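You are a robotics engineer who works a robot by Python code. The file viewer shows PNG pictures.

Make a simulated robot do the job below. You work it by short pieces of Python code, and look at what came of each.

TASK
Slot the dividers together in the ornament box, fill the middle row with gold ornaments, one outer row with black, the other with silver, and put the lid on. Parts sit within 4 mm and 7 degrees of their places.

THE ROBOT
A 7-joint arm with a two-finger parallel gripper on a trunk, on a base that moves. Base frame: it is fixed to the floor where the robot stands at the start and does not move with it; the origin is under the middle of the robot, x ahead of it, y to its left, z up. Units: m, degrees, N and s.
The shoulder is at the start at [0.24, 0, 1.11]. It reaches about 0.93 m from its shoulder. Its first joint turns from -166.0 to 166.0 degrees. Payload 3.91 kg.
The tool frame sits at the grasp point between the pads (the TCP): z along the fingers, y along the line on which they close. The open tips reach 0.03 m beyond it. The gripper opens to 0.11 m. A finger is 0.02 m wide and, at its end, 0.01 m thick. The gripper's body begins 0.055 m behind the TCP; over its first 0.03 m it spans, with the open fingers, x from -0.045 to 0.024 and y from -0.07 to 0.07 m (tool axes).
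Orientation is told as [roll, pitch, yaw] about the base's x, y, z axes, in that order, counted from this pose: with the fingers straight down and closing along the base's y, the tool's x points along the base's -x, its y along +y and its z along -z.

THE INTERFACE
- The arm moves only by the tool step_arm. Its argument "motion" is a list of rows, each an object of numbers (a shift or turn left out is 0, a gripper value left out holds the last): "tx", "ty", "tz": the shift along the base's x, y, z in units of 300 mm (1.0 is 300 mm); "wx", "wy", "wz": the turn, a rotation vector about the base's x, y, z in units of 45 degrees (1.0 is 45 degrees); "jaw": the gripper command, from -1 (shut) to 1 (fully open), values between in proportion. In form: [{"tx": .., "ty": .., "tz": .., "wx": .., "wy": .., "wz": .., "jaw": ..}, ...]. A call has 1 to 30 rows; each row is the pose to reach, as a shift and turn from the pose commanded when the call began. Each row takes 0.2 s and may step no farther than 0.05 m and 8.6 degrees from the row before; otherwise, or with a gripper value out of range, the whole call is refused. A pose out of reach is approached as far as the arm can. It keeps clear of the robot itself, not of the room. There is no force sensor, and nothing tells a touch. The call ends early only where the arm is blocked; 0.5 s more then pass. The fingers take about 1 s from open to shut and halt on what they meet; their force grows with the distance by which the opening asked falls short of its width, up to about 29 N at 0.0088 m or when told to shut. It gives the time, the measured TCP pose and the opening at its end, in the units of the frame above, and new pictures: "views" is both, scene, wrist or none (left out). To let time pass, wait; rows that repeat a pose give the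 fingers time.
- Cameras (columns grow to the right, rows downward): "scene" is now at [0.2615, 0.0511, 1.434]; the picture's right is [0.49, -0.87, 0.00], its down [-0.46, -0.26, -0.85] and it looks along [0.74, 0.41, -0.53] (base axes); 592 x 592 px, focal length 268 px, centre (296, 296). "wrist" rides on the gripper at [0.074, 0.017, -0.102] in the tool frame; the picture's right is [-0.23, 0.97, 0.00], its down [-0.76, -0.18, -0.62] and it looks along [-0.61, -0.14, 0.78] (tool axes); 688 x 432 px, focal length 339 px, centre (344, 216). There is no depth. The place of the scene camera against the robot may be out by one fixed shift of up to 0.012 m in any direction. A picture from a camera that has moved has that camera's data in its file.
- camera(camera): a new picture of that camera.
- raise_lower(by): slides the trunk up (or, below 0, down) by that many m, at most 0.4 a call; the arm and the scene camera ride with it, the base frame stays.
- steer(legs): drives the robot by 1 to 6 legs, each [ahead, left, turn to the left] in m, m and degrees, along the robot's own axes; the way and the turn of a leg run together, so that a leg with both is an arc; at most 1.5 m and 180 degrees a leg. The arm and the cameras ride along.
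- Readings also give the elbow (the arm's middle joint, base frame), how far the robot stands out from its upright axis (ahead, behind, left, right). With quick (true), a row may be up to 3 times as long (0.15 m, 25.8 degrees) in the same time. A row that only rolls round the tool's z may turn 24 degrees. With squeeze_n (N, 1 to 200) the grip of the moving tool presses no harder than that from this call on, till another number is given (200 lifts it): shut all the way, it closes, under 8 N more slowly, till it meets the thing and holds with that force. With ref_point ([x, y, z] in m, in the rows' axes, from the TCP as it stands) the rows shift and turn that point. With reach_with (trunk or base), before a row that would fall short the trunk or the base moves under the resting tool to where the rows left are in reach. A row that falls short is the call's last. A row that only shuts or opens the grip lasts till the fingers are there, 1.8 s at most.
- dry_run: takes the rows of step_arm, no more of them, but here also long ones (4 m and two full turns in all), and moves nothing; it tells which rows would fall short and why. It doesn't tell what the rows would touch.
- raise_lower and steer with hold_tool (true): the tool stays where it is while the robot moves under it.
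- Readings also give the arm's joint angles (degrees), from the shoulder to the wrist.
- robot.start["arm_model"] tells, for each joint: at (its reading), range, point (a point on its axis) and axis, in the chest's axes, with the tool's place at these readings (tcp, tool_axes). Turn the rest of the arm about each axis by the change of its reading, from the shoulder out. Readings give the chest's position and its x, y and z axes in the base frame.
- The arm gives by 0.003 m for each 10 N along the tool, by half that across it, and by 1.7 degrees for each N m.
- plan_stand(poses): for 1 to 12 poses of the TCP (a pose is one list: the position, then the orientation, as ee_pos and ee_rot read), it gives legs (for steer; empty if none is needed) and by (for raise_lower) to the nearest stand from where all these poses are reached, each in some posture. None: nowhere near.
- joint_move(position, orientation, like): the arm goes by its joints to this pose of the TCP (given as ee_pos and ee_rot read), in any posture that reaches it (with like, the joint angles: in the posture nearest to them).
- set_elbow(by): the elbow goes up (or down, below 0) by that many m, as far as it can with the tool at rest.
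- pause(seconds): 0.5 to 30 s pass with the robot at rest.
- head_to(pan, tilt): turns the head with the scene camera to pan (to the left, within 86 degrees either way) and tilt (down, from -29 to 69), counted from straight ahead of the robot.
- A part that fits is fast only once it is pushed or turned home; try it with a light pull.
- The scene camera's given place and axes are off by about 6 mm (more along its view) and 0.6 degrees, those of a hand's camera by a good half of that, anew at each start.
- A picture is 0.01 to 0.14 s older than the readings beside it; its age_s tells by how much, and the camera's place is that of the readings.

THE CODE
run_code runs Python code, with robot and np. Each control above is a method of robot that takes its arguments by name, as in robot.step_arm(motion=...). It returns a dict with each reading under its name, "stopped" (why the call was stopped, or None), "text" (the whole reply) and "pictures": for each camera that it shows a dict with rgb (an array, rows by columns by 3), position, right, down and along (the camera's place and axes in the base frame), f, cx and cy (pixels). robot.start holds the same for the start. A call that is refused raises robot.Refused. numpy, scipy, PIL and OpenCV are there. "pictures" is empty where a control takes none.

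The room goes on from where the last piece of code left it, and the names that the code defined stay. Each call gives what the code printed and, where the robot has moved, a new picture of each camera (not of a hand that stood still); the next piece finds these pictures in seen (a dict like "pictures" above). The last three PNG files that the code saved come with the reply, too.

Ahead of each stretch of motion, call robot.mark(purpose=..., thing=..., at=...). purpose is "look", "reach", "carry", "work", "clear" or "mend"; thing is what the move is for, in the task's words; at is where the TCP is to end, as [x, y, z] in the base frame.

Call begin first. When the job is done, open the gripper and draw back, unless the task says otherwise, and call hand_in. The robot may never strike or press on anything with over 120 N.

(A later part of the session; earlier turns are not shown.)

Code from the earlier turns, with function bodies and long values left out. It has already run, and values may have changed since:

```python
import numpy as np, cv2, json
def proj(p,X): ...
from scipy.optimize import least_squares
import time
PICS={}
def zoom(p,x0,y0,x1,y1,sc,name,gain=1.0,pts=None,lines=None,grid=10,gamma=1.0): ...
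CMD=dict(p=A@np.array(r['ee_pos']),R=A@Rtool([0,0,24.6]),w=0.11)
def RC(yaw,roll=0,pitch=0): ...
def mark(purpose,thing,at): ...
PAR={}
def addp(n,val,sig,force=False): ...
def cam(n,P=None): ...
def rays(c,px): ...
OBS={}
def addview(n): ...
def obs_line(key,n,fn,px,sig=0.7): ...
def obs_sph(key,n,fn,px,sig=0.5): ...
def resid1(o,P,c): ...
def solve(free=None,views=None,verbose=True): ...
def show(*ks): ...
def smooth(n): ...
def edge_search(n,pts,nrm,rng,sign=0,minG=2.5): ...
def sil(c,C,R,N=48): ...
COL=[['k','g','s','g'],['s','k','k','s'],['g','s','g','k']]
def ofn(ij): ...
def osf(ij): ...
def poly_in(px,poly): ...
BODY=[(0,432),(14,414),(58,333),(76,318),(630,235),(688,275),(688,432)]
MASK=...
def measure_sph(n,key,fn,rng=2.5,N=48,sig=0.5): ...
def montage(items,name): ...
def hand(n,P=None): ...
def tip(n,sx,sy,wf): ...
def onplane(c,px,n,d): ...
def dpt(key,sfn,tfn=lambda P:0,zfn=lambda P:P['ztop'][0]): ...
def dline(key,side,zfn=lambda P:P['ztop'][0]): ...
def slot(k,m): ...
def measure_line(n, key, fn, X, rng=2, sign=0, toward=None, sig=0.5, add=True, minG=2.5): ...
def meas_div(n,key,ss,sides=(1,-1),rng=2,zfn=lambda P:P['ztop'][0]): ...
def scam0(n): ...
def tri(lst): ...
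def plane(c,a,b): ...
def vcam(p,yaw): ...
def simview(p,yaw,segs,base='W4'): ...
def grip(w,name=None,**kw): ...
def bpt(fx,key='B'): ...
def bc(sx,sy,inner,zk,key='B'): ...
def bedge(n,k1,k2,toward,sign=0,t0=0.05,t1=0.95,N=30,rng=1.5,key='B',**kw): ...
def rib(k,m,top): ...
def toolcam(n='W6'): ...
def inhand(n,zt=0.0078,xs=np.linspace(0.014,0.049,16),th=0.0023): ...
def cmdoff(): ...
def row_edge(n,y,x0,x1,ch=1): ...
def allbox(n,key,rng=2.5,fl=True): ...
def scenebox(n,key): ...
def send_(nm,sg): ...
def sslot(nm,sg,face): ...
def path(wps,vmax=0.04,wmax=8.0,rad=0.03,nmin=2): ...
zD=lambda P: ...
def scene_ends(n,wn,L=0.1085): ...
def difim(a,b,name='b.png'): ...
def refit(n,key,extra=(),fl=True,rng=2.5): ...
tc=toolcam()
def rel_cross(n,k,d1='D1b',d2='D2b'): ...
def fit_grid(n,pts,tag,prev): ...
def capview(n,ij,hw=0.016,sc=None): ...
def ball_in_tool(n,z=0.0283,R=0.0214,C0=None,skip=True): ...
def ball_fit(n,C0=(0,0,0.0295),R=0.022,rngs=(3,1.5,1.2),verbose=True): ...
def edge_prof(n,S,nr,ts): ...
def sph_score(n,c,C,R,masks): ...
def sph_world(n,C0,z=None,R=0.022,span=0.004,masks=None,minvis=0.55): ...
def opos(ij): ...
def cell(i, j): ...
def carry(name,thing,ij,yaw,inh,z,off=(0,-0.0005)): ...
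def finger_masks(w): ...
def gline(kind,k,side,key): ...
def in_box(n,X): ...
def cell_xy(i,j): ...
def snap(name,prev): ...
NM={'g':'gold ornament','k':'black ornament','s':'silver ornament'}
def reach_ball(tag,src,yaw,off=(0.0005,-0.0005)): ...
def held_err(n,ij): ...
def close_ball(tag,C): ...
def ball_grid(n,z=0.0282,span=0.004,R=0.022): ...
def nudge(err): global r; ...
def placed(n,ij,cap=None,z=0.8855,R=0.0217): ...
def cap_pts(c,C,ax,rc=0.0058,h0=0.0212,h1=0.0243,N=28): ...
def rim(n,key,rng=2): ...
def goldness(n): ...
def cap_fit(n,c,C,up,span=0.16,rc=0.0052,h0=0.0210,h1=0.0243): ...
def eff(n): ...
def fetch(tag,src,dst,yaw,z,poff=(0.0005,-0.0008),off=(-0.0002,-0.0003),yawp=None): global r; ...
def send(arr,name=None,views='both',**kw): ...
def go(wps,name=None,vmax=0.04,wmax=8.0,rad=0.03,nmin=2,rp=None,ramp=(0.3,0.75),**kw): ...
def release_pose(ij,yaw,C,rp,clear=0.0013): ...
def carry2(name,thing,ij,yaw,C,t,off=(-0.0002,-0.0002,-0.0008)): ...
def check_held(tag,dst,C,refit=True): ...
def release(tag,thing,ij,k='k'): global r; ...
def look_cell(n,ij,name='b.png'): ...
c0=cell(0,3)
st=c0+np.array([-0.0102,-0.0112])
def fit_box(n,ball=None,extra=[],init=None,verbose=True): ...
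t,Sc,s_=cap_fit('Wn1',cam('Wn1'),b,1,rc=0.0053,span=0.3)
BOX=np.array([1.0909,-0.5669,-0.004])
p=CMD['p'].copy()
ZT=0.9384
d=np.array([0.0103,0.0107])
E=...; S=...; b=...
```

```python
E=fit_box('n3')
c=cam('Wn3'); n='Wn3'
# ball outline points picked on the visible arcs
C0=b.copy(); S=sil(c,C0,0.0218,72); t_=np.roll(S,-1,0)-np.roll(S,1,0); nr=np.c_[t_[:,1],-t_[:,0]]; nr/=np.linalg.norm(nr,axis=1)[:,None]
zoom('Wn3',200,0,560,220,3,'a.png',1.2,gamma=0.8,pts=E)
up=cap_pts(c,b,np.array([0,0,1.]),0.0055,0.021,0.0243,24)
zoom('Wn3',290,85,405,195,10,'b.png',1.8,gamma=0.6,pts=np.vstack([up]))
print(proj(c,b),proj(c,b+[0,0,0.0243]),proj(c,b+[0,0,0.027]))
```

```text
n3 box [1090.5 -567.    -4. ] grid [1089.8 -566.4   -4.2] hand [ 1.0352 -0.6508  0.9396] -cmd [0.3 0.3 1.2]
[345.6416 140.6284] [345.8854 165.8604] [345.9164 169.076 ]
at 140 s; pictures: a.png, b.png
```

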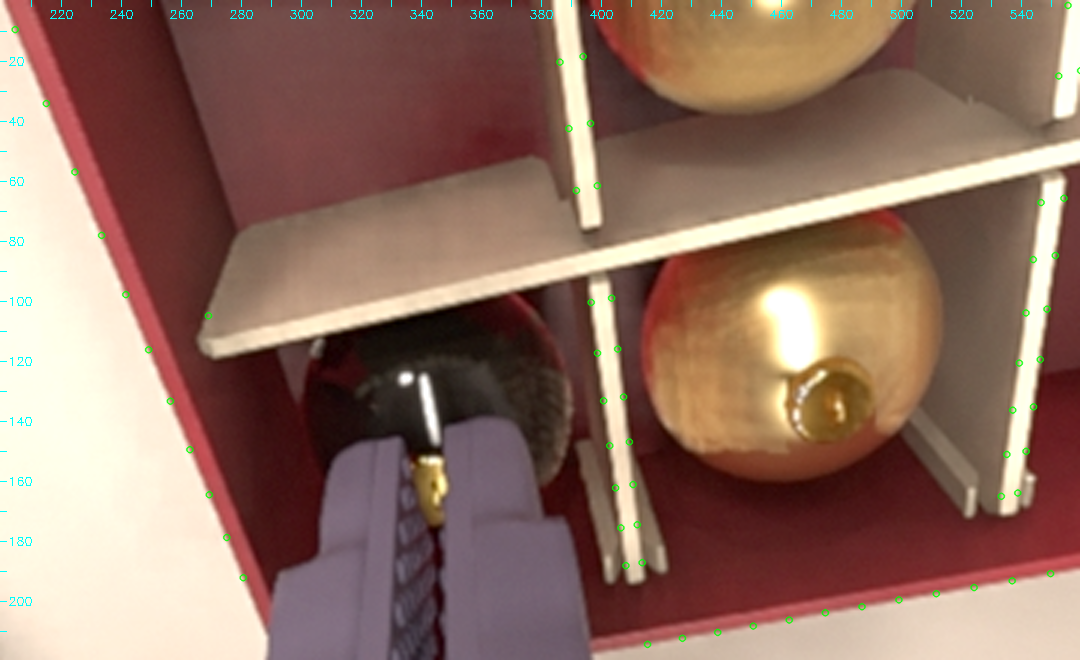

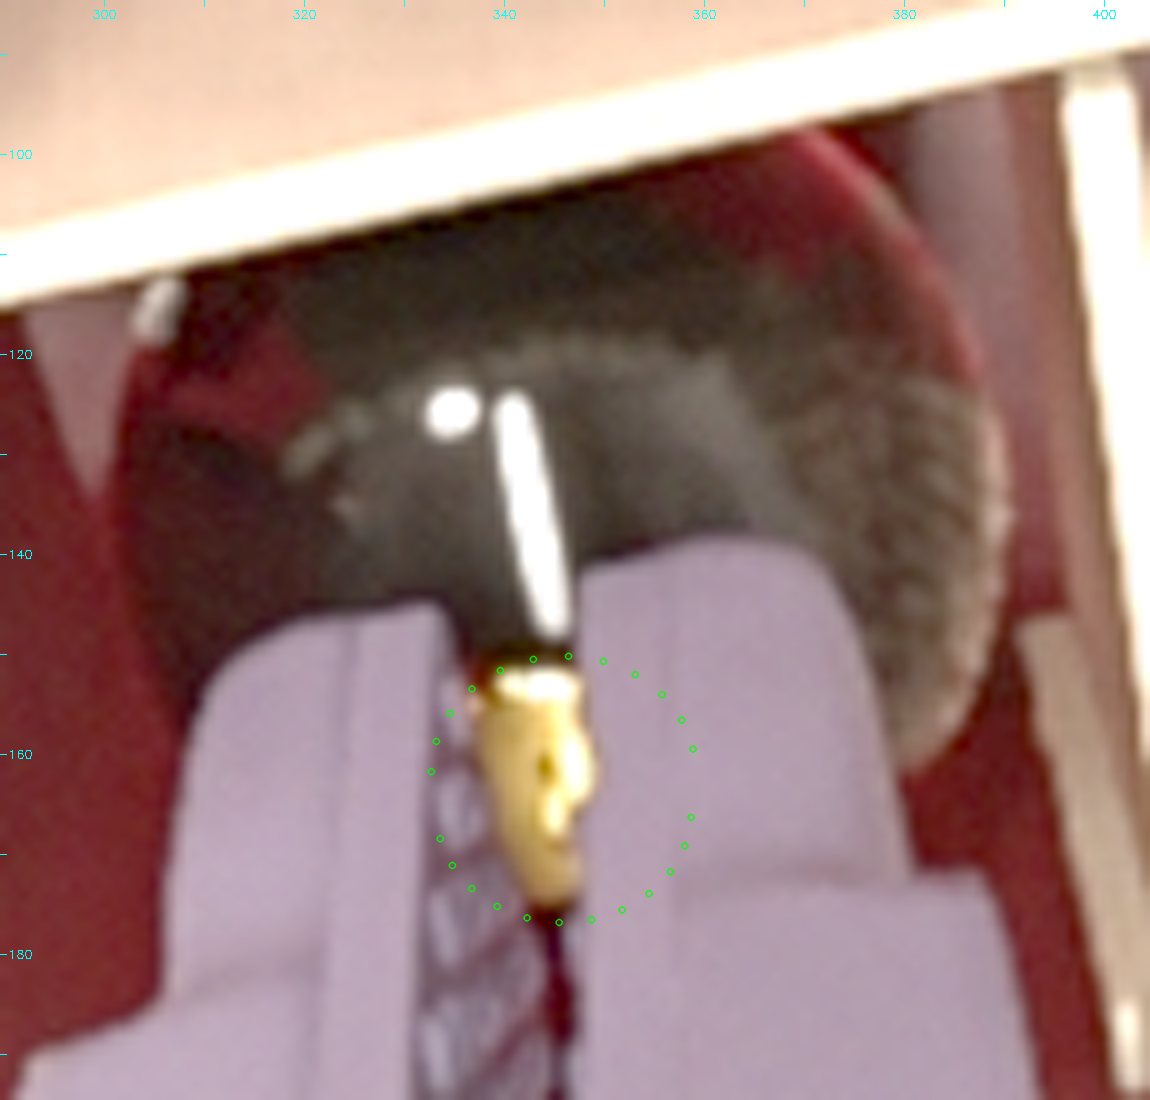

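```python
px=np.array([(301.3,128),(300.8,137),(302,147),(305.3,156.5),(371.5,97.5),(379.5,105),(386,116),(389.5,127),(390.5,136),(389.3,148),(385.3,158),(381.5,162)])
def fitpts(c,px,z,C0):
    def f(x):
        d=np.r_[x[:2],z]-c['position']; L=np.linalg.norm(d); return (np.arccos(rays(c,px)@d/L)-np.arcsin(x[2]/L))*338.6
    o=least_squares(f,np.r_[C0[:2],0.0218],x_scale=1e-3); return np.r_[o.x[:2],z],o.x[2],o.fun
def tilt_from(c,b,cap,h=0.0243):
    d=rays(c,cap)[0]; oc=c['position']-b; k=d@oc; X=oc+d*(-k-np.sqrt(k*k-oc@oc+h*h)); return np.degrees(np.arcsin(X[:2]/h))
bb,RR,res=fitpts(c,px,0.886,b); print(bb,RR,res.round(1),proj(c,bb),'off',(in_box('n3',bb)-cell_xy(0,3))*1000,'tilt',tilt_from(c,bb,(344.9,165.0)))
# the gold neighbour, standing free, as a reference
bg,S=placed('n3',(1,3),z=0.886); print('gold tilt',tilt_from(c,bg,(477.5,134.7)))
```

```text
[ 1.0357 -0.6494  0.886 ] 0.021563902255457262 [-0.1 -0.1  0.   0.2  0.2  0.1 -0.3 -0.2 -0.   0.5  0.5 -0.7] [345.5306 136.8755] off [0.7612 0.1879] tilt [-1.6813 -3.4358]
cell (1, 3) off mm [0.2 0.3] vis 0.77
gold tilt [0.0701 0.5362]
at 140 s; pictures: none, as the robot has not moved
```

```python
p=CMD['p'].copy(); d=np.array([0.0013,0.0025])
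r=send([np.r_[p[:2]+d*f,ZT,-90,0.004] for f in(0.5,1.0)],'n4')
E=fit_box('n4'); q,R=hand('Wn4'); print('tip z',q[2]-0.0298,'hand off centre',(in_box('n4',q)-cell_xy(0,3))*1000)
c=cam('Wn4'); bp=bb+np.r_[d*0.47,0]
zoom('Wn4',290,85,405,195,10,'b.png',1.8,gamma=0.6,pts=np.vstack([sil(c,bp,0.02156,36),cap_pts(c,bp,np.array([0,0,1.]),0.0055,0.021,0.0243,24),proj(c,bp+[0,0,0.0243])]))
```

```text
n4 t 140.3 cmd [ 1.0362 -0.6485  0.9384] -90.0 err mm [-0.6  0.5  1.2] deg [ 0.  -0.1  0.2] w 0.0046 q [66.4, 90.9, -86.9, 74.5, -89.9, 93.1, -82.4] chest z 1.1168 
n4 box [1091.  -565.8   -4.5] grid [1090.2 -568.    -3.3] hand [ 1.036  -0.6477  0.9394] -cmd [-0.2  0.8  1. ]
tip z 0.9096239221796615 hand off centre [0.6257 0.6606]
at 140 s; pictures: scene, wrist, b.png
```

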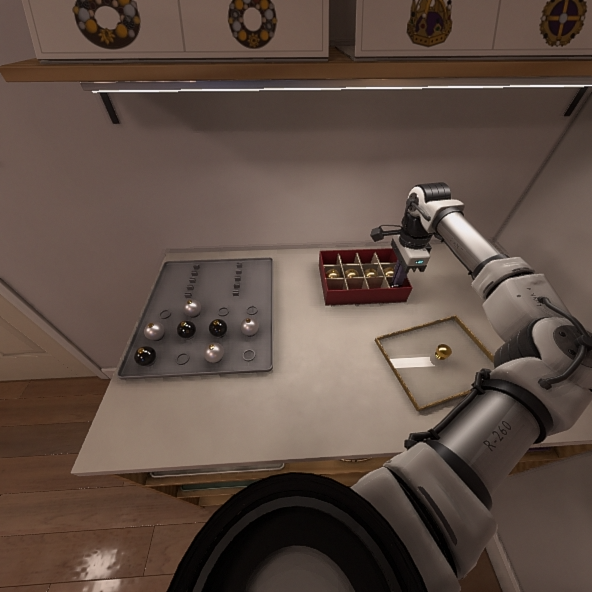

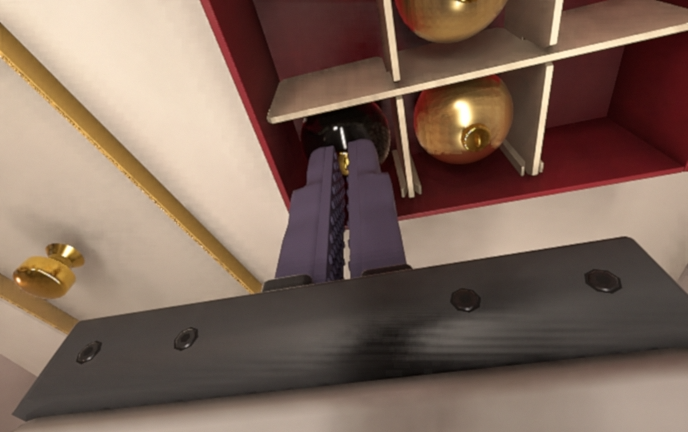

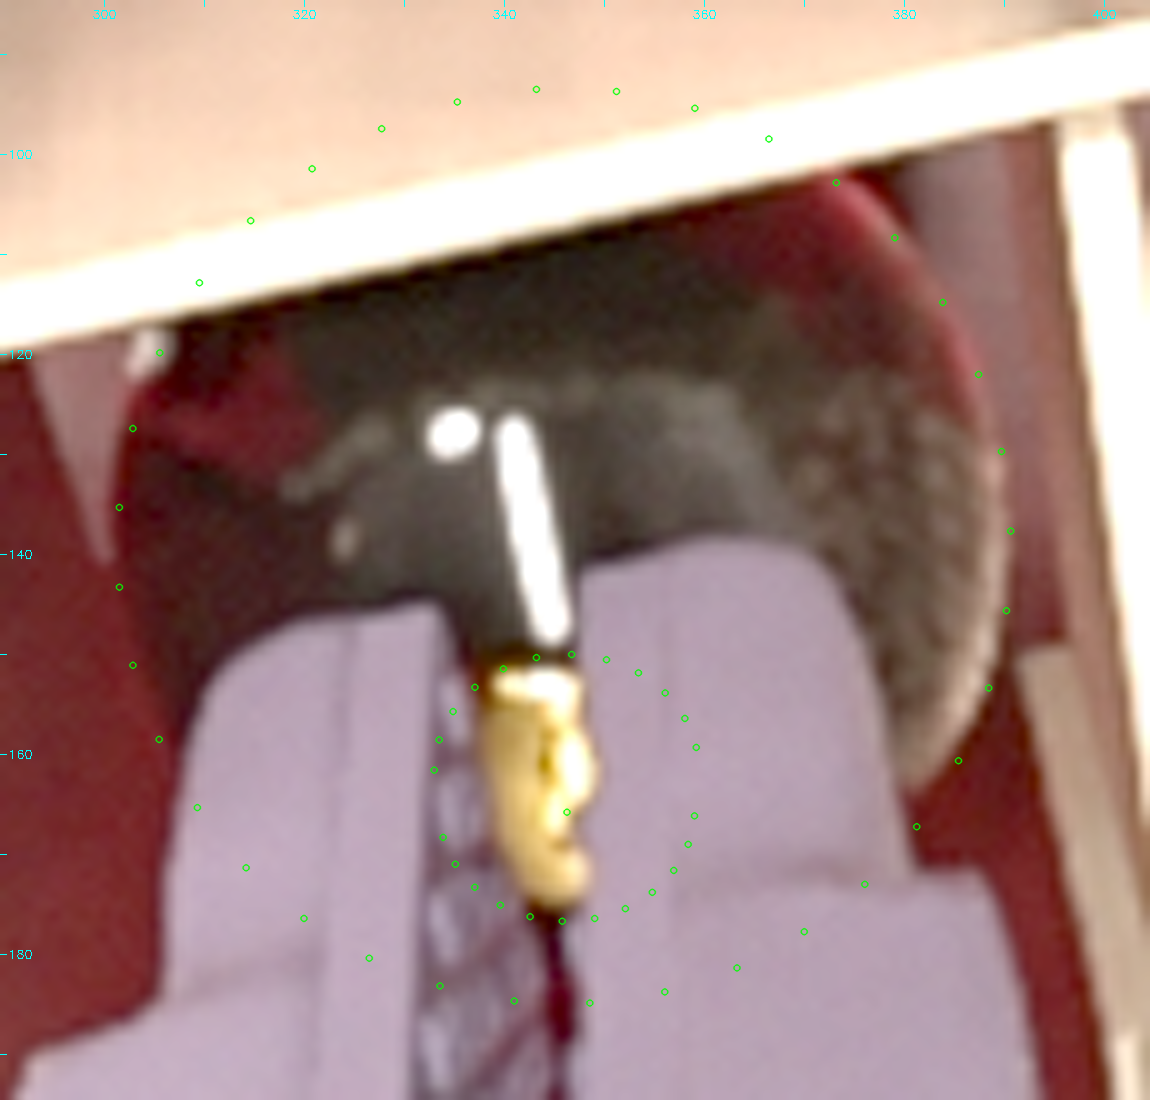

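```python
p=CMD['p'][:2]+np.array([0.0008,0.0005])
r=send([np.r_[p,z,-90,0.004] for z in(ZT,0.9392,0.9402,0.9415,0.945,0.953,0.965,0.975)],'n5')
time.sleep(2.5); snap('n6','n5')
fit_box('n6'); look_cell('n6',(0,3))
for ij in[(1,2),(1,3)]: placed('n6',ij)
```

```text
n5 t 142.4 cmd [ 1.037 -0.648  0.975] -90.0 err mm [ 0.7 -0.2  1.1] deg [ 0.  -0.1  0.2] w 0.0046 q [65.9, 93.7, -85.1, 73.4, -87.8, 95.7, -82.7] chest z 1.1168 
t None
n6 box [1090.9 -567.6   -4.9] grid [1090.5 -566.4   -4.4] hand [ 1.0376 -0.6481  0.9757] -cmd [ 0.6 -0.1  0.7]
cell (0, 3) off mm [0.9 0.9] vis 0.48
tilt [ 4.9 -3.2] score 0.09
cell (1, 2) off mm [-1.5  0.4] vis 0.30
cell (1, 3) off mm [1.  0.5] vis 0.78
at 142 s; pictures: scene, wrist, b.png
```

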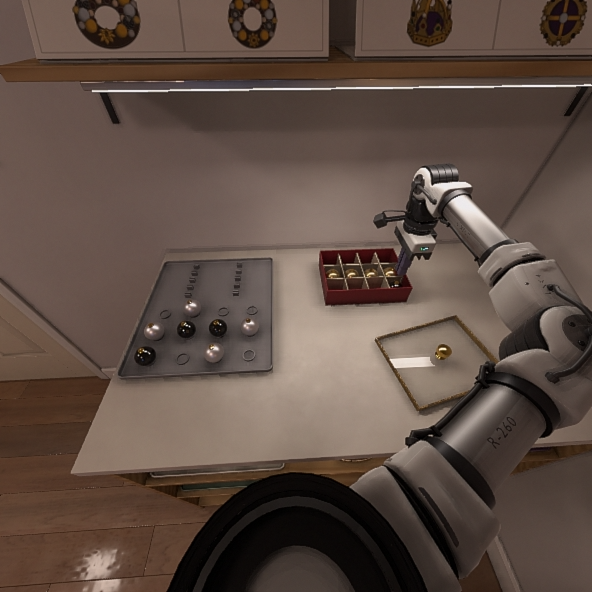

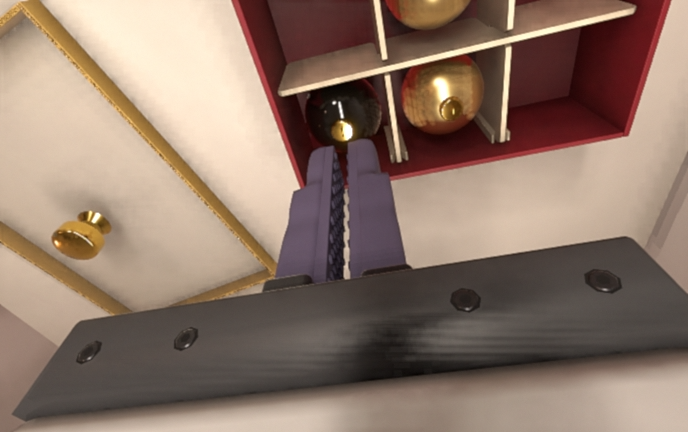

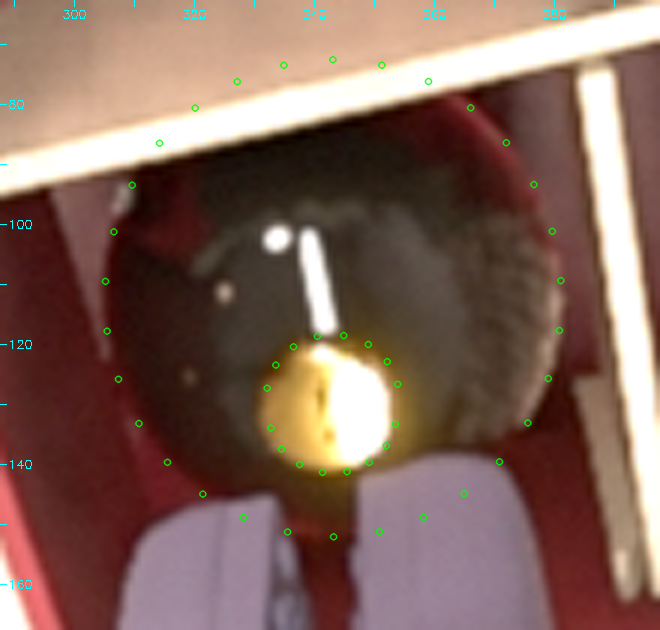

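```python
OC=0.024; ZCAP=0.9362
def reach_cap(tag,src,off=(0.0003,-0.0008),yaw=-90):
    o=opos(src)+off; p0=CMD['p']; y0=CMD['yaw']
    mark('reach',NM[COL[src[0]][src[1]]],(*o,ZCAP))
    wps=[(p0[0],p0[1],0.975,y0,CMD['w'],0.7)] if p0[2]<0.97 else []
    r=go(wps+[(o[0],o[1],0.975,yaw,OC),(o[0],o[1],0.952,yaw,OC,0.4),(o[0],o[1],ZCAP,yaw,OC,0.25)],tag+'a',vmax=0.045,rad=0.02,rp=(0,0))
    assert not r['stopped']; return r
def ball_tool(n,z,span=0.004,Rs=(0.0214,0.0217,0.022),C0=(0,0),masks=None):
    best=np.array([C0[0],C0[1],z]); S=sil(tc,best,0.0217,60); ok=np.ones(60,bool)
    for m in (finger_masks(PICS[n]['w']) if masks is None else masks): ok&=~poly_in(S,m)
    for sp,st in((span,0.0005),(0.0005,0.000167)):
        g=np.arange(-sp,sp+1e-9,st); s_,a,b,Rb=max((sph_score(n,tc,best+[a,b,0],R_,[])[0][ok].mean(),a,b,R_) for a in g for b in g for R_ in Rs); best=best+[a,b,0]
    print(n,'ball in tool mm',(best*1000).round(1),'R',Rb,'score',round(s_,2),'vis',ok.mean().round(2)); return best
r=reach_cap('k2',(1,2))
C=ball_tool('Wk2a',0.0508); t,Sc,s_=cap_fit('Wk2a',tc,C,-1,rc=0.0053); print(np.degrees(t),s_)
zoom('Wk2a',280,75,410,205,8,'a.png',1.5,gamma=0.7,pts=np.vstack([sil(tc,C,0.0217,36),cap_pts(tc,C,np.array([0,0,-1.]),0.0055,0.021,0.0243,24)]))
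```

```text
k2a t 145.7 cmd [ 0.9292 -0.1799  0.9362] -90.0 err mm [-0.8  0.   0.6] deg [-0.1 -0.   0.2] w 0.0235 q [34.7, 93.0, -87.9, 112.4, -86.5, 90.7, -12.8] chest z 1.1145 
Wk2a ball in tool mm [-0.7  0.7 50.8] R 0.0214 score 6.04 vis 0.62
[ 1.0027 -1.5756] 0.1559482031112518
at 146 s; pictures: scene, wrist, a.png
```

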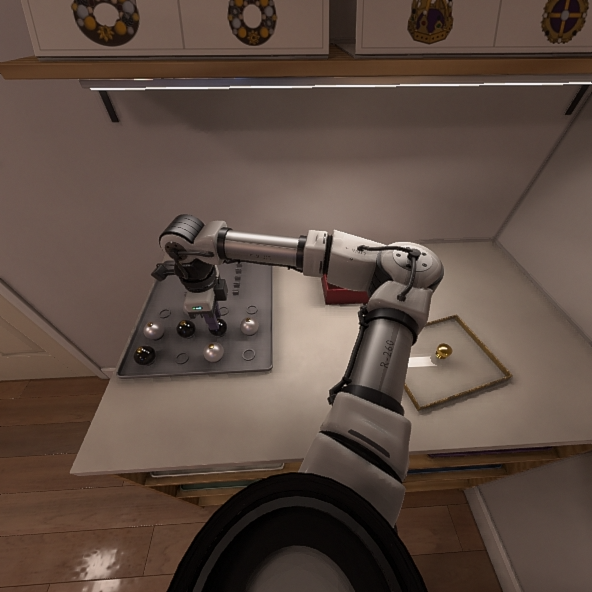

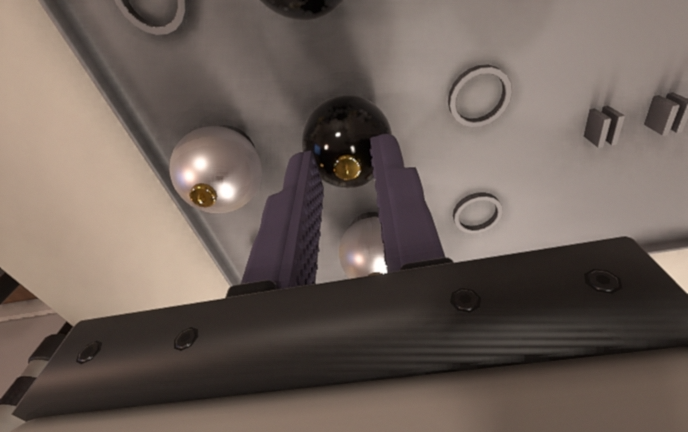

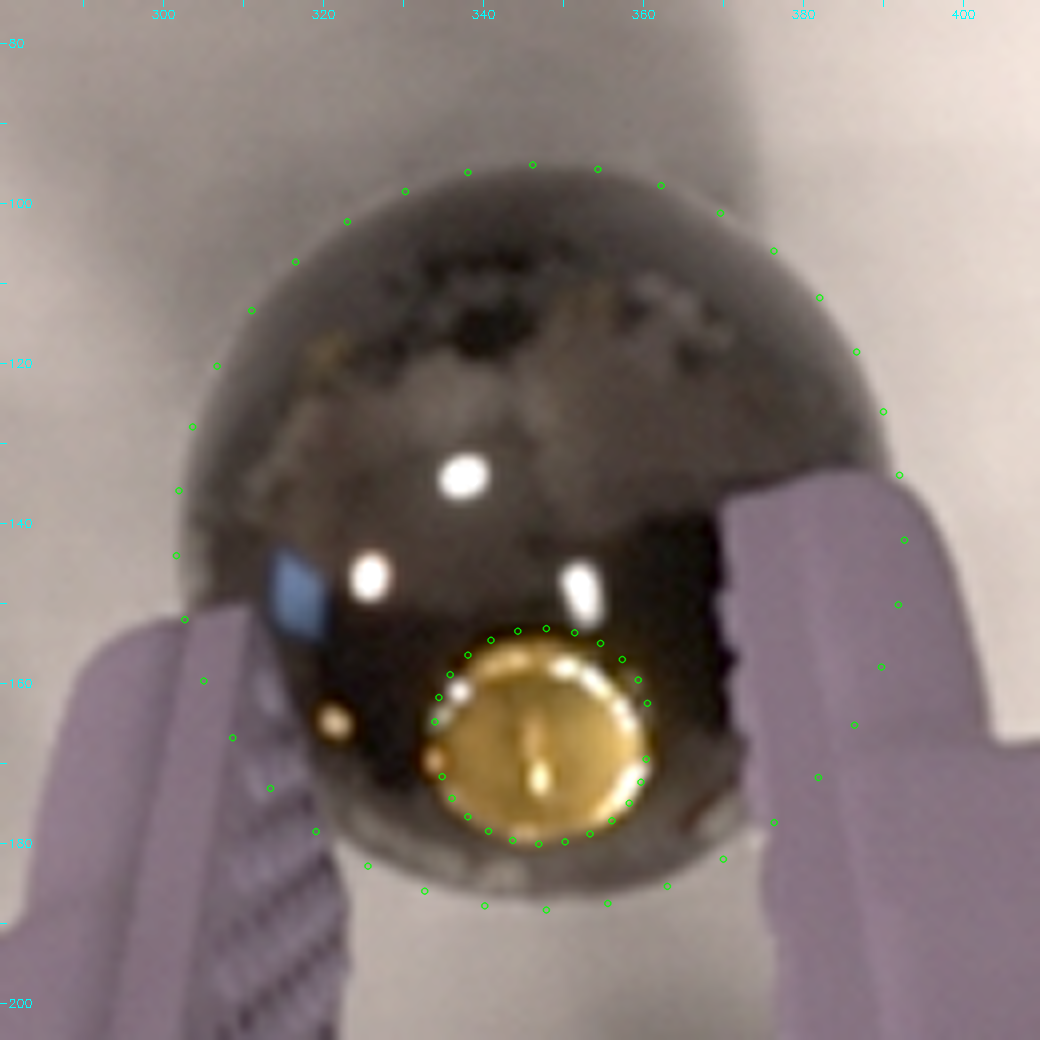

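```python
r=grip(0.0,'k2b',squeeze_n=8)
if 0.008<r['gripper_width']<0.016:
    mark('carry','black ornament',(*cell(0,2),0.937))
    p=CMD['p'].copy()
    r=send([np.r_[p[:2],z,-90,0] for z in(0.939,0.944,0.950)],'k2l')
    C=ball_tool('Wk2l',0.051)
    montage([('Wk2b',285,80,405,200,5,dict(gain=1.5,gamma=0.7)),('Wk2l',285,80,405,200,5,dict(gain=1.5,gamma=0.7,pts=np.vstack([sil(tc,C,0.0217,36),cap_pts(tc,C,np.array([0,0,-1.]),0.0055,0.021,0.0243,24)])))],'a.png')
```

```text
k2b t 147.3 cmd [ 0.9292 -0.1799  0.9362] -90.0 err mm [-0.3 -0.2  1.5] deg [ 0.  -0.2  0.2] w 0.0109 q [34.8, 93.1, -87.9, 112.4, -86.5, 90.7, -12.8] chest z 1.1145 
k2l t 148.3 cmd [ 0.9292 -0.1799  0.95  ] -90.0 err mm [-0.6  2.7  1.2] deg [ 0.  -0.1  0.2] w 0.0109 q [34.6, 94.1, -86.5, 112.0, -85.0, 91.6, -12.8] chest z 1.1145 
Wk2l ball in tool mm [-0.7  0.2 51. ] R 0.0214 score 6.27 vis 0.53
at 148 s; pictures: scene, wrist, a.png
```

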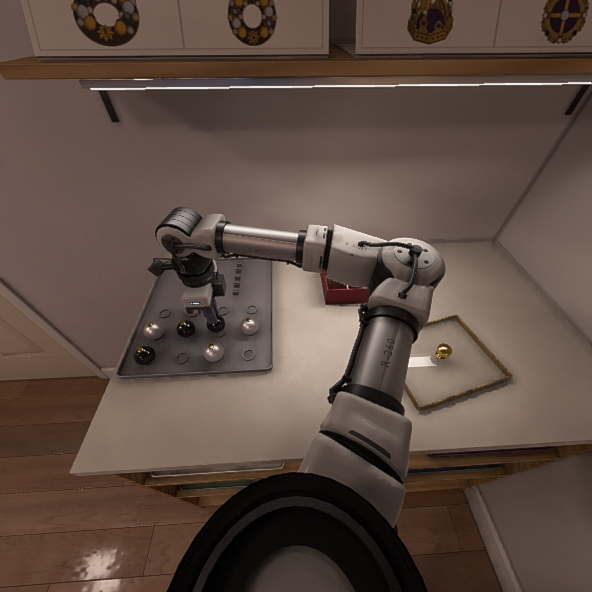

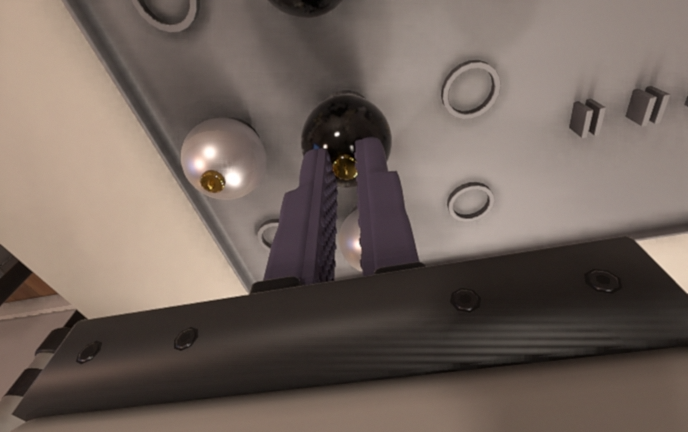

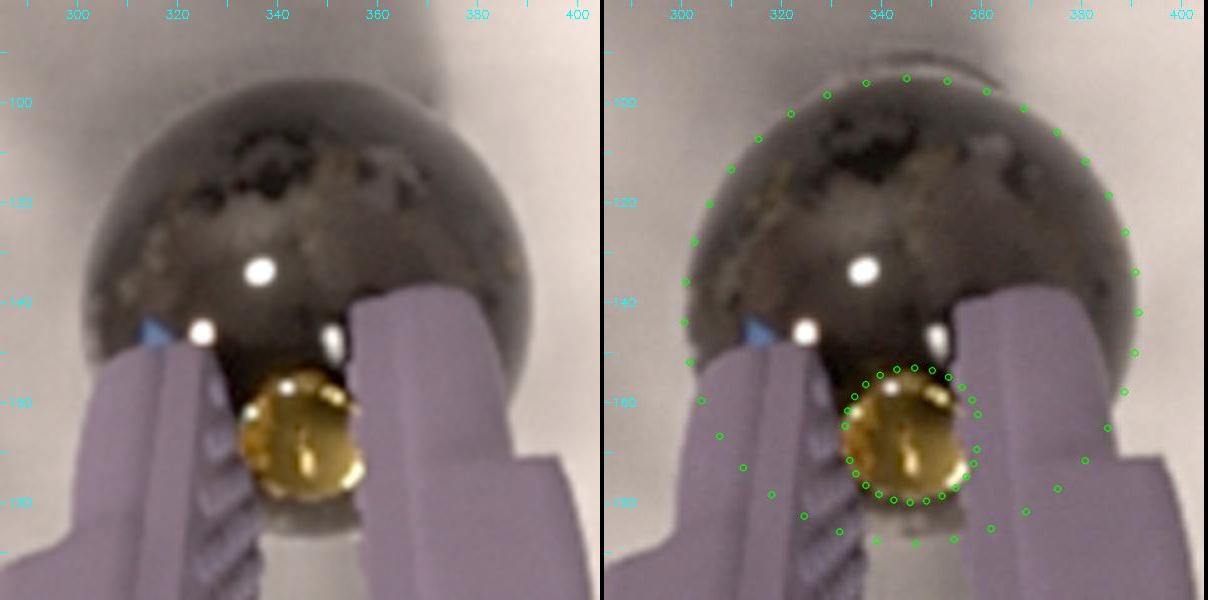

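```python
def carry_cap(tag,thing,ij,C,yaw=-90,off=(-0.0001,-0.0008),zc=0.9380):
    t=cell(*ij)-(RC(yaw)@np.array([C[0],C[1],0]))[:2]+off; p0=CMD['p']; y0=CMD['yaw']
    mark('carry',thing,(*t,0.9362))
    wps=[(p0[0],p0[1],0.95,y0,0,0.3)] if p0[2]<0.945 else []
    return go(wps+[(p0[0],p0[1],1.008,y0,0,0.6),(t[0],t[1],1.008,yaw,0),(t[0],t[1],0.975,yaw,0,0.35),(t[0],t[1],zc,yaw,0,0.28)],tag+'c',vmax=0.04,rad=0.022)
GRID=np.array([1.0903,-0.5685,-0.004])
_fit_box=fit_box
def fit_box(n,ball=None,extra=[],verbose=True):
    w='W'+n; key='B_'+n; gk='G_'+n; addview(w); PAR['d'+w][:]=0
    addp(key,BOX,[0.004,0.004,0.004],True); addp(gk,GRID,[0.004,0.004,0.004],True)
    MASK[w]=[BODY]+finger_masks(PICS[w]['w'])+list(extra)
    if ball is not None: MASK[w].append([tuple(x) for x in sil(toolcam(),ball,0.0235,24)])
    for rng in(5,2.5,1.5):
        for k in [k for k in OBS if k[0]==w]: del OBS[k]
        E=[rim(w,key,rng)]
        for kind,ks in(('L',(-1,1)),('S',(-1,0,1))):
            for k in ks:
                for side in(1,-1):
                    f1,f2=gline(kind,k,side,gk); X=f1(PAR)+(f2(PAR)-f1(PAR))*np.linspace(0,1,31)[:,None]
                    E.append(measure_line(w,f'{kind}{k}{side}',lambda P,f1=f1,f2=f2:(f1(P),f2(P)),X,rng,-1,(side,0,0) if kind=='L' else (0,side,0),minG=6))
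        solve([key,gk,'d'+w],[w],False)
    p,R=hand(w)
    if verbose: print(n,'box',(PAR[key]*1000).round(1),'grid',(PAR[gk]*1000).round(1),'hand',p,'-cmd',((p-PICS[w]['cp'])*1000).round(1))
    return np.vstack(E)
def check_cap(tag,dst,C):
    n=tag+'c'; E=fit_box(n); p,R=hand('W'+n); X=p+R@C
    eb=in_box(n,X)-cell_xy(*dst); eg=eb+PAR['B_'+n][:2]-PAR['G_'+n][:2]
    print('ball off box cell mm',(eb*1000).round(1),'off grid cell',(eg*1000).round(1),'ball z',round(X[2],4))
    P=np.vstack([sil(tc,C,0.0217,36),cap_pts(tc,C,R.T@np.array([0,0,1.]),0.0055,0.021,0.0243,24)])
    montage([('W'+n,285,80,405,200,5,dict(gain=1.5,gamma=0.7,pts=P)),('W'+n,100,0,600,300,2,dict(gain=1.1,pts=E))],'a.png')
    return eb,eg,X[2]
r=carry_cap('k2','black ornament',(0,2),C); print(r['gripper_width'])
eb,eg,zb=check_cap('k2',(0,2),C)
```

```text
k2c t 152.5 cmd [ 1.0353 -0.5944  0.938 ] -90.0 err mm [ 0.1 -1.7  1.9] deg [-0.1 -0.1  0.2] w 0.0109 q [65.6, 90.3, -85.8, 81.9, -90.3, 94.1, -74.2] chest z 1.1133 
0.0109
k2c box [1091.5 -566.9  -10.2] grid [1091.  -569.2   -4.8] hand [ 1.0356 -0.5952  0.9383] -cmd [ 0.3 -0.8  0.3]
ball off box cell mm [-0.2 -1.9] off grid cell [0.3 0.4] ball z 0.8873
at 153 s; pictures: scene, wrist, a.png
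```

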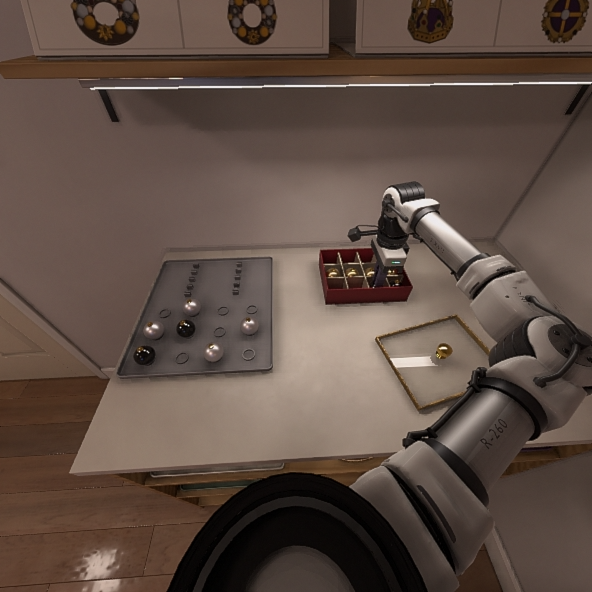

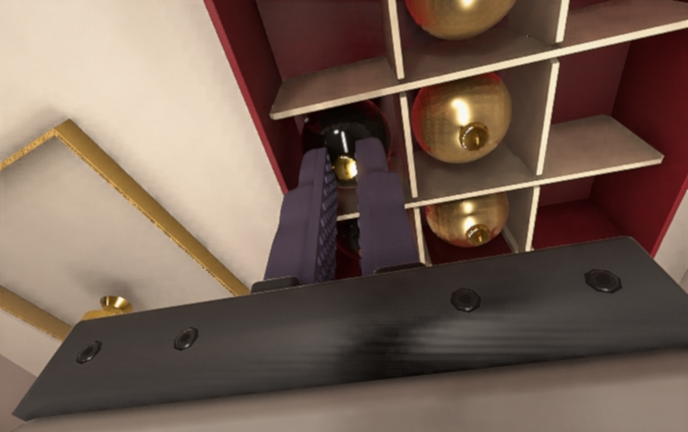

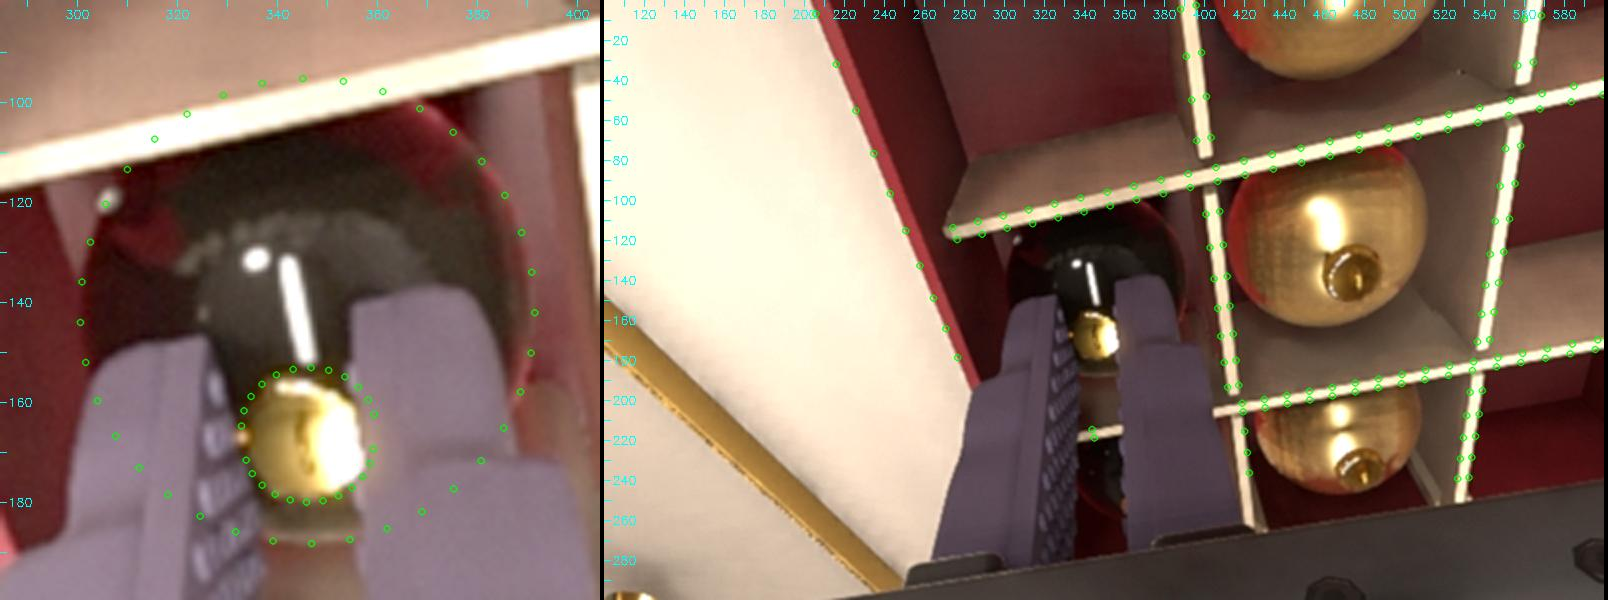

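```python
def set_down(tag,thing,ij,eg,zb):
    global r
    d=np.array([0.0003,0.0009])-eg; d[np.abs(d)<0.0005]=0
    p=CMD['p']+np.r_[d,0]; dz=float(np.clip(zb-0.8857,0.0008,0.003))
    rows=[np.r_[p[:2],p[2]-dz*0.3,CMD['yaw'],0],np.r_[p[:2],p[2]-dz,CMD['yaw'],0]]
    r=send(rows)
    mark('clear',thing,(p[0],p[1],0.975))
    r=grip(OC,tag+'d'); time.sleep(2); snap(tag+'e',tag+'d'); n=tag+'e'; fit_box(n)
    C=ball_tool('W'+n,0.051,span=0.005,masks=finger_masks(OC)+[[(280,60),(410,40),(410,93),(280,122)]]); p,R=hand('W'+n); t,Sc,s_=cap_fit('W'+n,tc,C,-1,rc=0.0053,span=0.3)
    eb=in_box(n,p+R@C)-cell_xy(*ij); print('rests off box cell',(eb*1000).round(1),'off grid cell',((eb+PAR['B_'+n][:2]-PAR['G_'+n][:2])*1000).round(1),'tilt',np.degrees(t).round(1))
    zoom('W'+n,285,80,405,200,5,'b.png',1.5,gamma=0.7,pts=np.vstack([sil(tc,C,0.0217,36),cap_pts(tc,C,np.array([0,0,-1.]),0.0055,0.021,0.0243,24)]))
set_down('k2','black ornament',(0,2),eg,zb)
```

```text
None t 153.1 cmd [ 1.0353 -0.5944  0.9364] -90.0 err mm [-0.5  0.7  0.3] deg [ 0.  -0.1  0.2] w 0.0109 q [65.6, 90.2, -85.9, 82.1, -90.4, 94.0, -74.0] chest z 1.1132 
k2d t 154.0 cmd [ 1.0353 -0.5944  0.9364] -90.0 err mm [-0.5  0.7  0.3] deg [ 0.  -0.1  0.2] w 0.0239 q [65.6, 90.2, -85.9, 82.1, -90.4, 94.0, -74.0] chest z 1.1132 
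t None
k2e box [1090.9 -566.9  -11.6] grid [1090.3 -568.5   -4.6] hand [ 1.0354 -0.5937  0.9369] -cmd [0.1 0.7 0.5]
Wk2e ball in tool mm [-0.3  0.2 51. ] R 0.0214 score 5.62 vis 0.35
rests off box cell [ 0.3 -0.1] off grid cell [0.8 1.5] tilt [2.1 0.3]
at 154 s; pictures: scene, wrist, b.png
```

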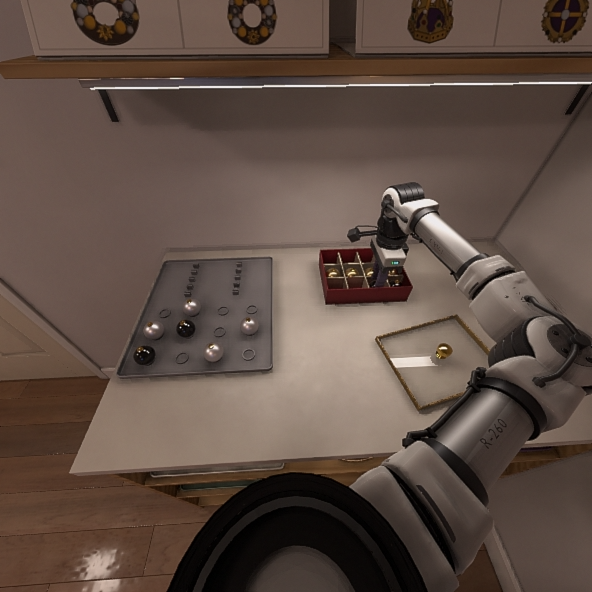

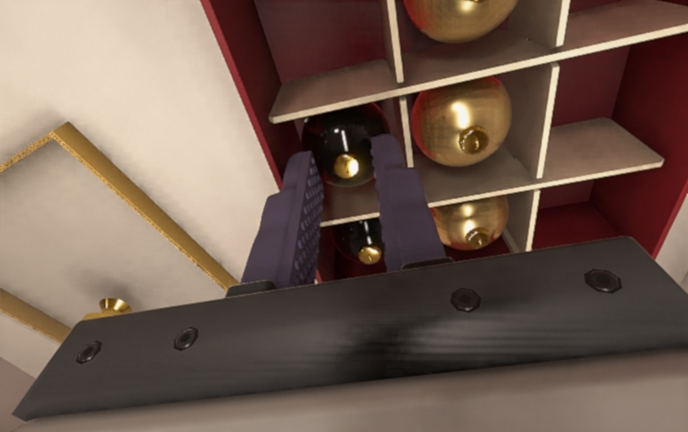

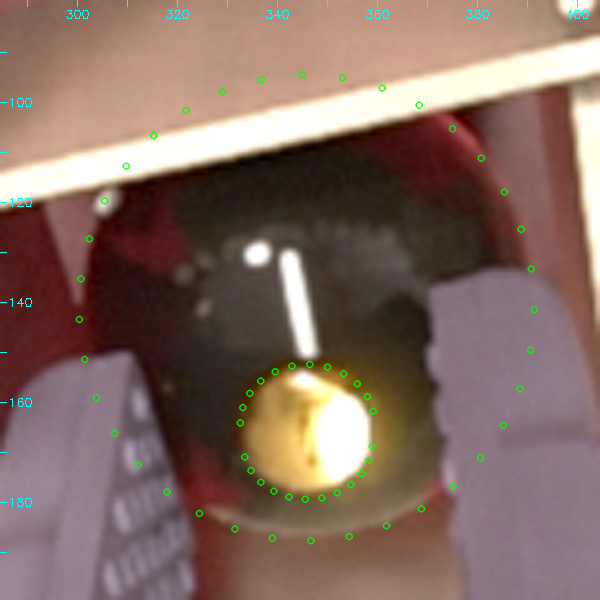

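```python
ZCAP=0.9360
def fetch_cap(tag,src,dst,poff=(0.0006,-0.0008),off=(-0.0002,-0.0004),yaw=-90):
    global r
    thing=NM[COL[src[0]][src[1]]]
    r=reach_cap(tag,src,poff,yaw); C=ball_tool('W'+tag+'a',0.0508)
    assert np.abs(C[:2]).max()<0.0035
    rows=[]; p=CMD['p'].copy()
    if abs(C[1])>0.0009:
        p=p+CMD['R']@np.array([0,C[1],0]); rows.append(np.r_[p,CMD['yaw'],OC])
    r=send(rows+[np.r_[p,CMD['yaw'],0]],tag+'b',squeeze_n=8)
    C=ball_tool('W'+tag+'b',0.051)
    zoom('W'+tag+'b',285,80,405,200,5,'c.png',1.5,gamma=0.7,pts=np.vstack([sil(tc,C,0.0217,36),cap_pts(tc,C,np.array([0,0,-1.]),0.0055,0.021,0.0243,24)]))
    assert 0.0100<r['gripper_width']<0.0118 and abs(C[1])<0.0009
    r=carry_cap(tag,thing,dst,C,yaw=yaw,off=off,zc=0.9361); assert not r['stopped'] and r['gripper_width']>0.0098
    return check_cap(tag,dst,C)
def let_go(tag,thing,ij):
    global r
    mark('clear',thing,(CMD['p'][0],CMD['p'][1],0.975))
    r=grip(OC,tag+'d'); time.sleep(2); snap(tag+'e',tag+'d'); n=tag+'e'; fit_box(n)
    C=ball_tool('W'+n,0.051,span=0.005,masks=finger_masks(OC)+[[(280,60),(410,40),(410,100),(280,128)]]); p,R=hand('W'+n); t,Sc,s_=cap_fit('W'+n,tc,C,-1,rc=0.0053,span=0.3)
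    eb=in_box(n,p+R@C)-cell_xy(*ij); print('rests off box cell',(eb*1000).round(1),'off grid cell',((eb+PAR['B_'+n][:2]-PAR['G_'+n][:2])*1000).round(1),'tilt',np.degrees(t).round(1))
    zoom('W'+n,285,80,405,200,5,'b.png',1.5,gamma=0.7,pts=np.vstack([sil(tc,C,0.0217,36),cap_pts(tc,C,np.array([0,0,-1.]),0.0055,0.021,0.0243,24)]))
eb,eg,zb=fetch_cap('k3',(1,1),(0,1))
```

```text
k3a t 157.9 cmd [ 0.9295 -0.104   0.936 ] -90.0 err mm [ 1.9 -2.3  0.8] deg [-0.1 -0.1  0.2] w 0.0239 q [23.1, 90.9, -87.5, 105.3, -88.6, 92.2, -8.2] chest z 1.1202 
Wk3a ball in tool mm [ 0.3 -1.5 50.8] R 0.0214 score 6.14 vis 0.63
k3b t 159.3 cmd [ 0.928 -0.104  0.936] -90.0 err mm [ 0.5 -1.6  1.5] deg [-0.1 -0.1  0.2] w 0.0105 q [23.2, 90.9, -87.5, 105.7, -88.5, 92.2, -7.9] chest z 1.1202 
Wk3b ball in tool mm [ 0.5  0.2 51. ] R 0.0214 score 6.12 vis 0.53
k3c t 163.8 cmd [ 1.0354 -0.54    0.9361] -90.0 err mm [ 0.7 -0.2  0.2] deg [-0.1 -0.1  0.2] w 0.0105 q [63.4, 90.1, -87.3, 87.5, -90.1, 92.7, -66.4] chest z 1.1218 
k3c box [1090.6 -566.9  -10.1] grid [1090.4 -568.    -4.1] hand [ 1.036  -0.5401  0.9366] -cmd [ 0.6 -0.1  0.5]
ball off box cell mm [ 0.6 -0.8] off grid cell [0.8 0.3] ball z 0.8856
at 164 s; pictures: scene, wrist, c.png, a.png
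```

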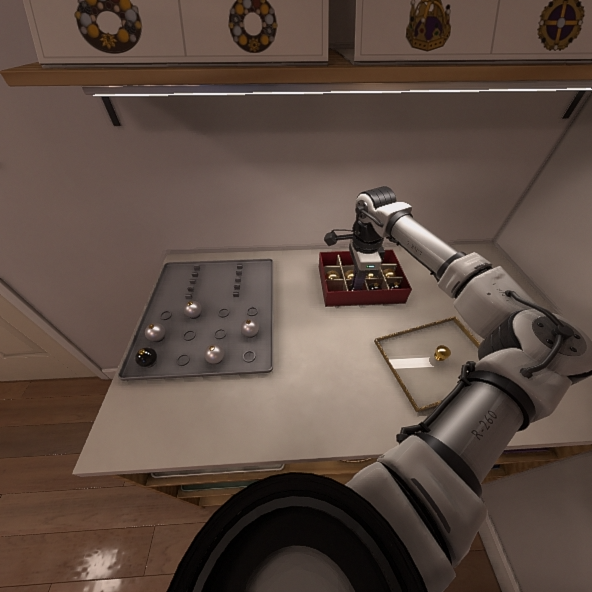

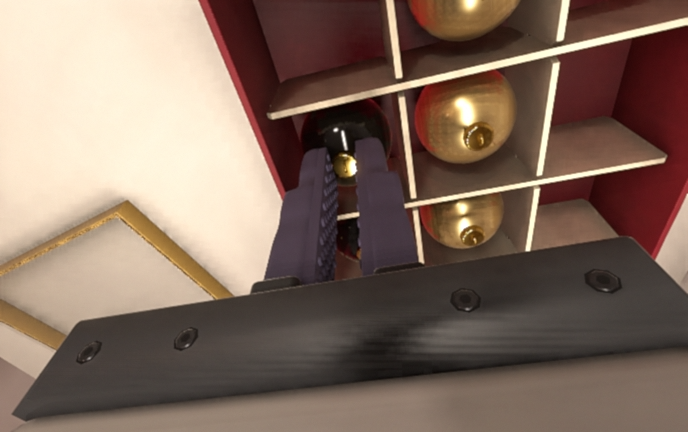

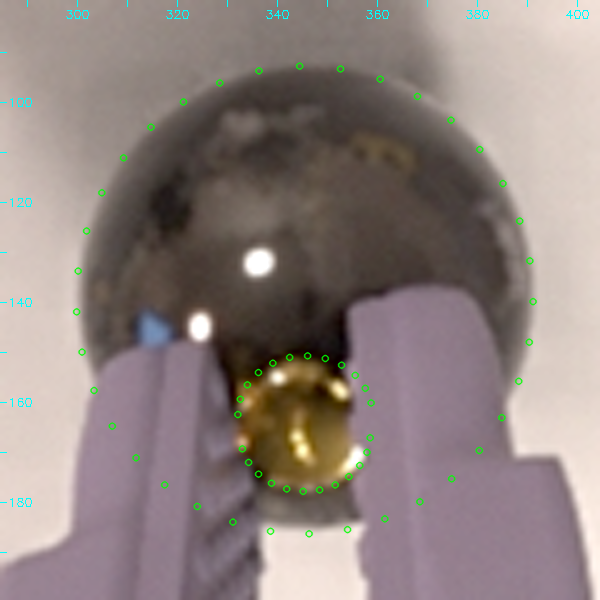

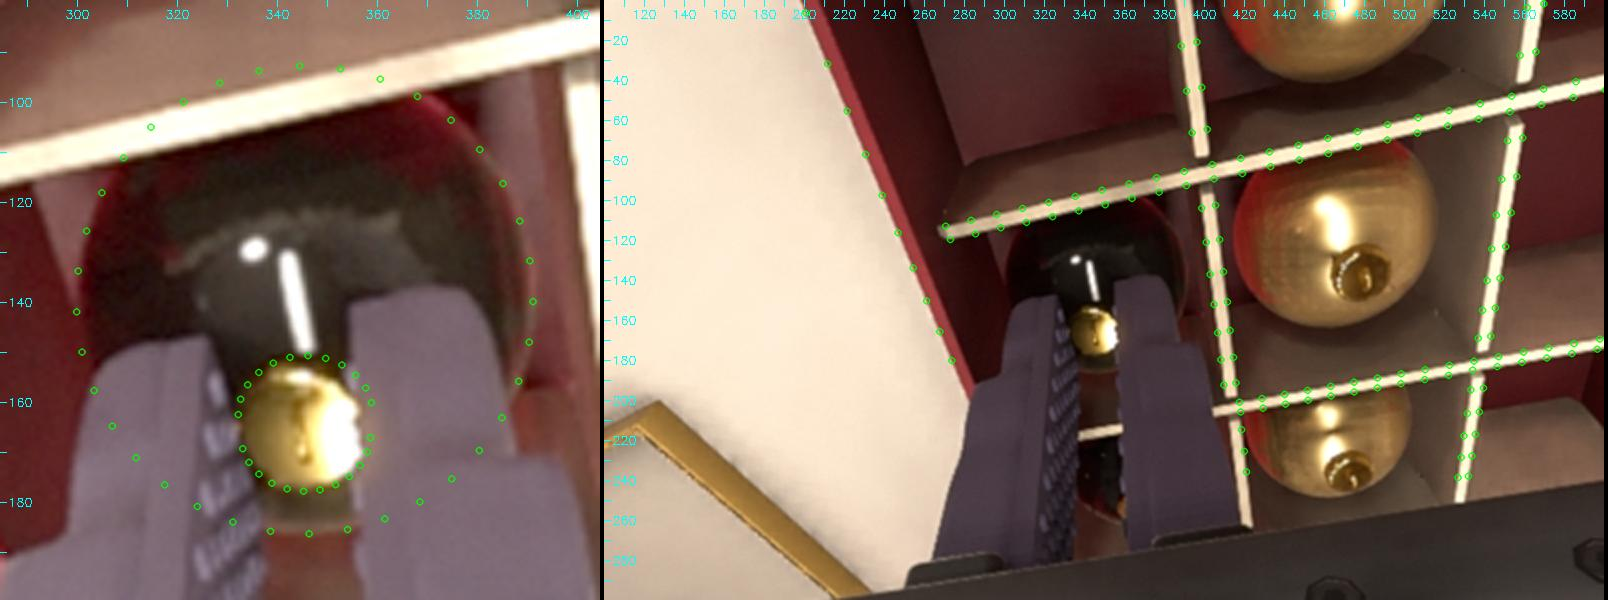

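```python
let_go('k3','black ornament',(0,1))
import shutil; shutil.copy('b.png','b0.png')
eb,eg,zb=fetch_cap('k4',(0,0),(0,0),poff=(0.0,-0.0006),off=(-0.0004,-0.0002))
```

```text
k3d t 164.6 cmd [ 1.0354 -0.54    0.9361] -90.0 err mm [ 0.7 -0.2  0.2] deg [-0.1 -0.1  0.2] w 0.0238 q [63.4, 90.1, -87.3, 87.5, -90.1, 92.7, -66.4] chest z 1.1217 
t None
k3e box [1090.9 -566.9   -9.5] grid [1090.7 -568.    -3.7] hand [ 1.036  -0.5401  0.936 ] -cmd [ 0.5 -0.1 -0.1]
Wk3e ball in tool mm [ 0.2  0.3 51. ] R 0.0214 score 5.41 vis 0.3
rests off box cell [ 0.5 -1.2] off grid cell [ 0.7 -0. ] tilt [ 2.1 -0.1]
k4a t 168.3 cmd [ 0.8611 -0.0278  0.936 ] -90.0 err mm [0.8 1.6 0.6] deg [-0.1 -0.1  0.2] w 0.0238 q [12.0, 94.1, -89.7, 107.6, -86.1, 89.1, 5.0] chest z 1.1194 
Wk4a ball in tool mm [-2.  -0.5 50.8] R 0.0214 score 6.13 vis 0.62
k4b t 170.6 cmd [ 0.8611 -0.0278  0.936 ] -90.0 err mm [0.6 1.6 1. ] deg [-0.   0.1  0.3] w 0.0104 q [12.0, 94.1, -89.6, 107.5, -85.9, 89.1, 4.9] chest z 1.1194 
Wk4b ball in tool mm [-2.2 -0.2 51. ] R 0.0214 score 6.07 vis 0.53
k4c t 175.4 cmd [ 1.0358 -0.4819  0.9361] -90.0 err mm [-0.5  2.   0.1] deg [-0.   0.1  0.3] w 0.0104 q [59.5, 89.7, -86.0, 91.5, -90.2, 94.1, -58.6] chest z 1.1166 
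k4c box [1090.4 -567.2   -5. ] grid [1090.2 -568.    -2.4] hand [ 1.0357 -0.4808  0.9363] -cmd [-0.1  1.1  0.2]
ball off box cell mm [-0.2  1.1] off grid cell [0.1 1.8] ball z 0.8853
at 175 s; pictures: scene, wrist, b0.png, c.png, a.png
```

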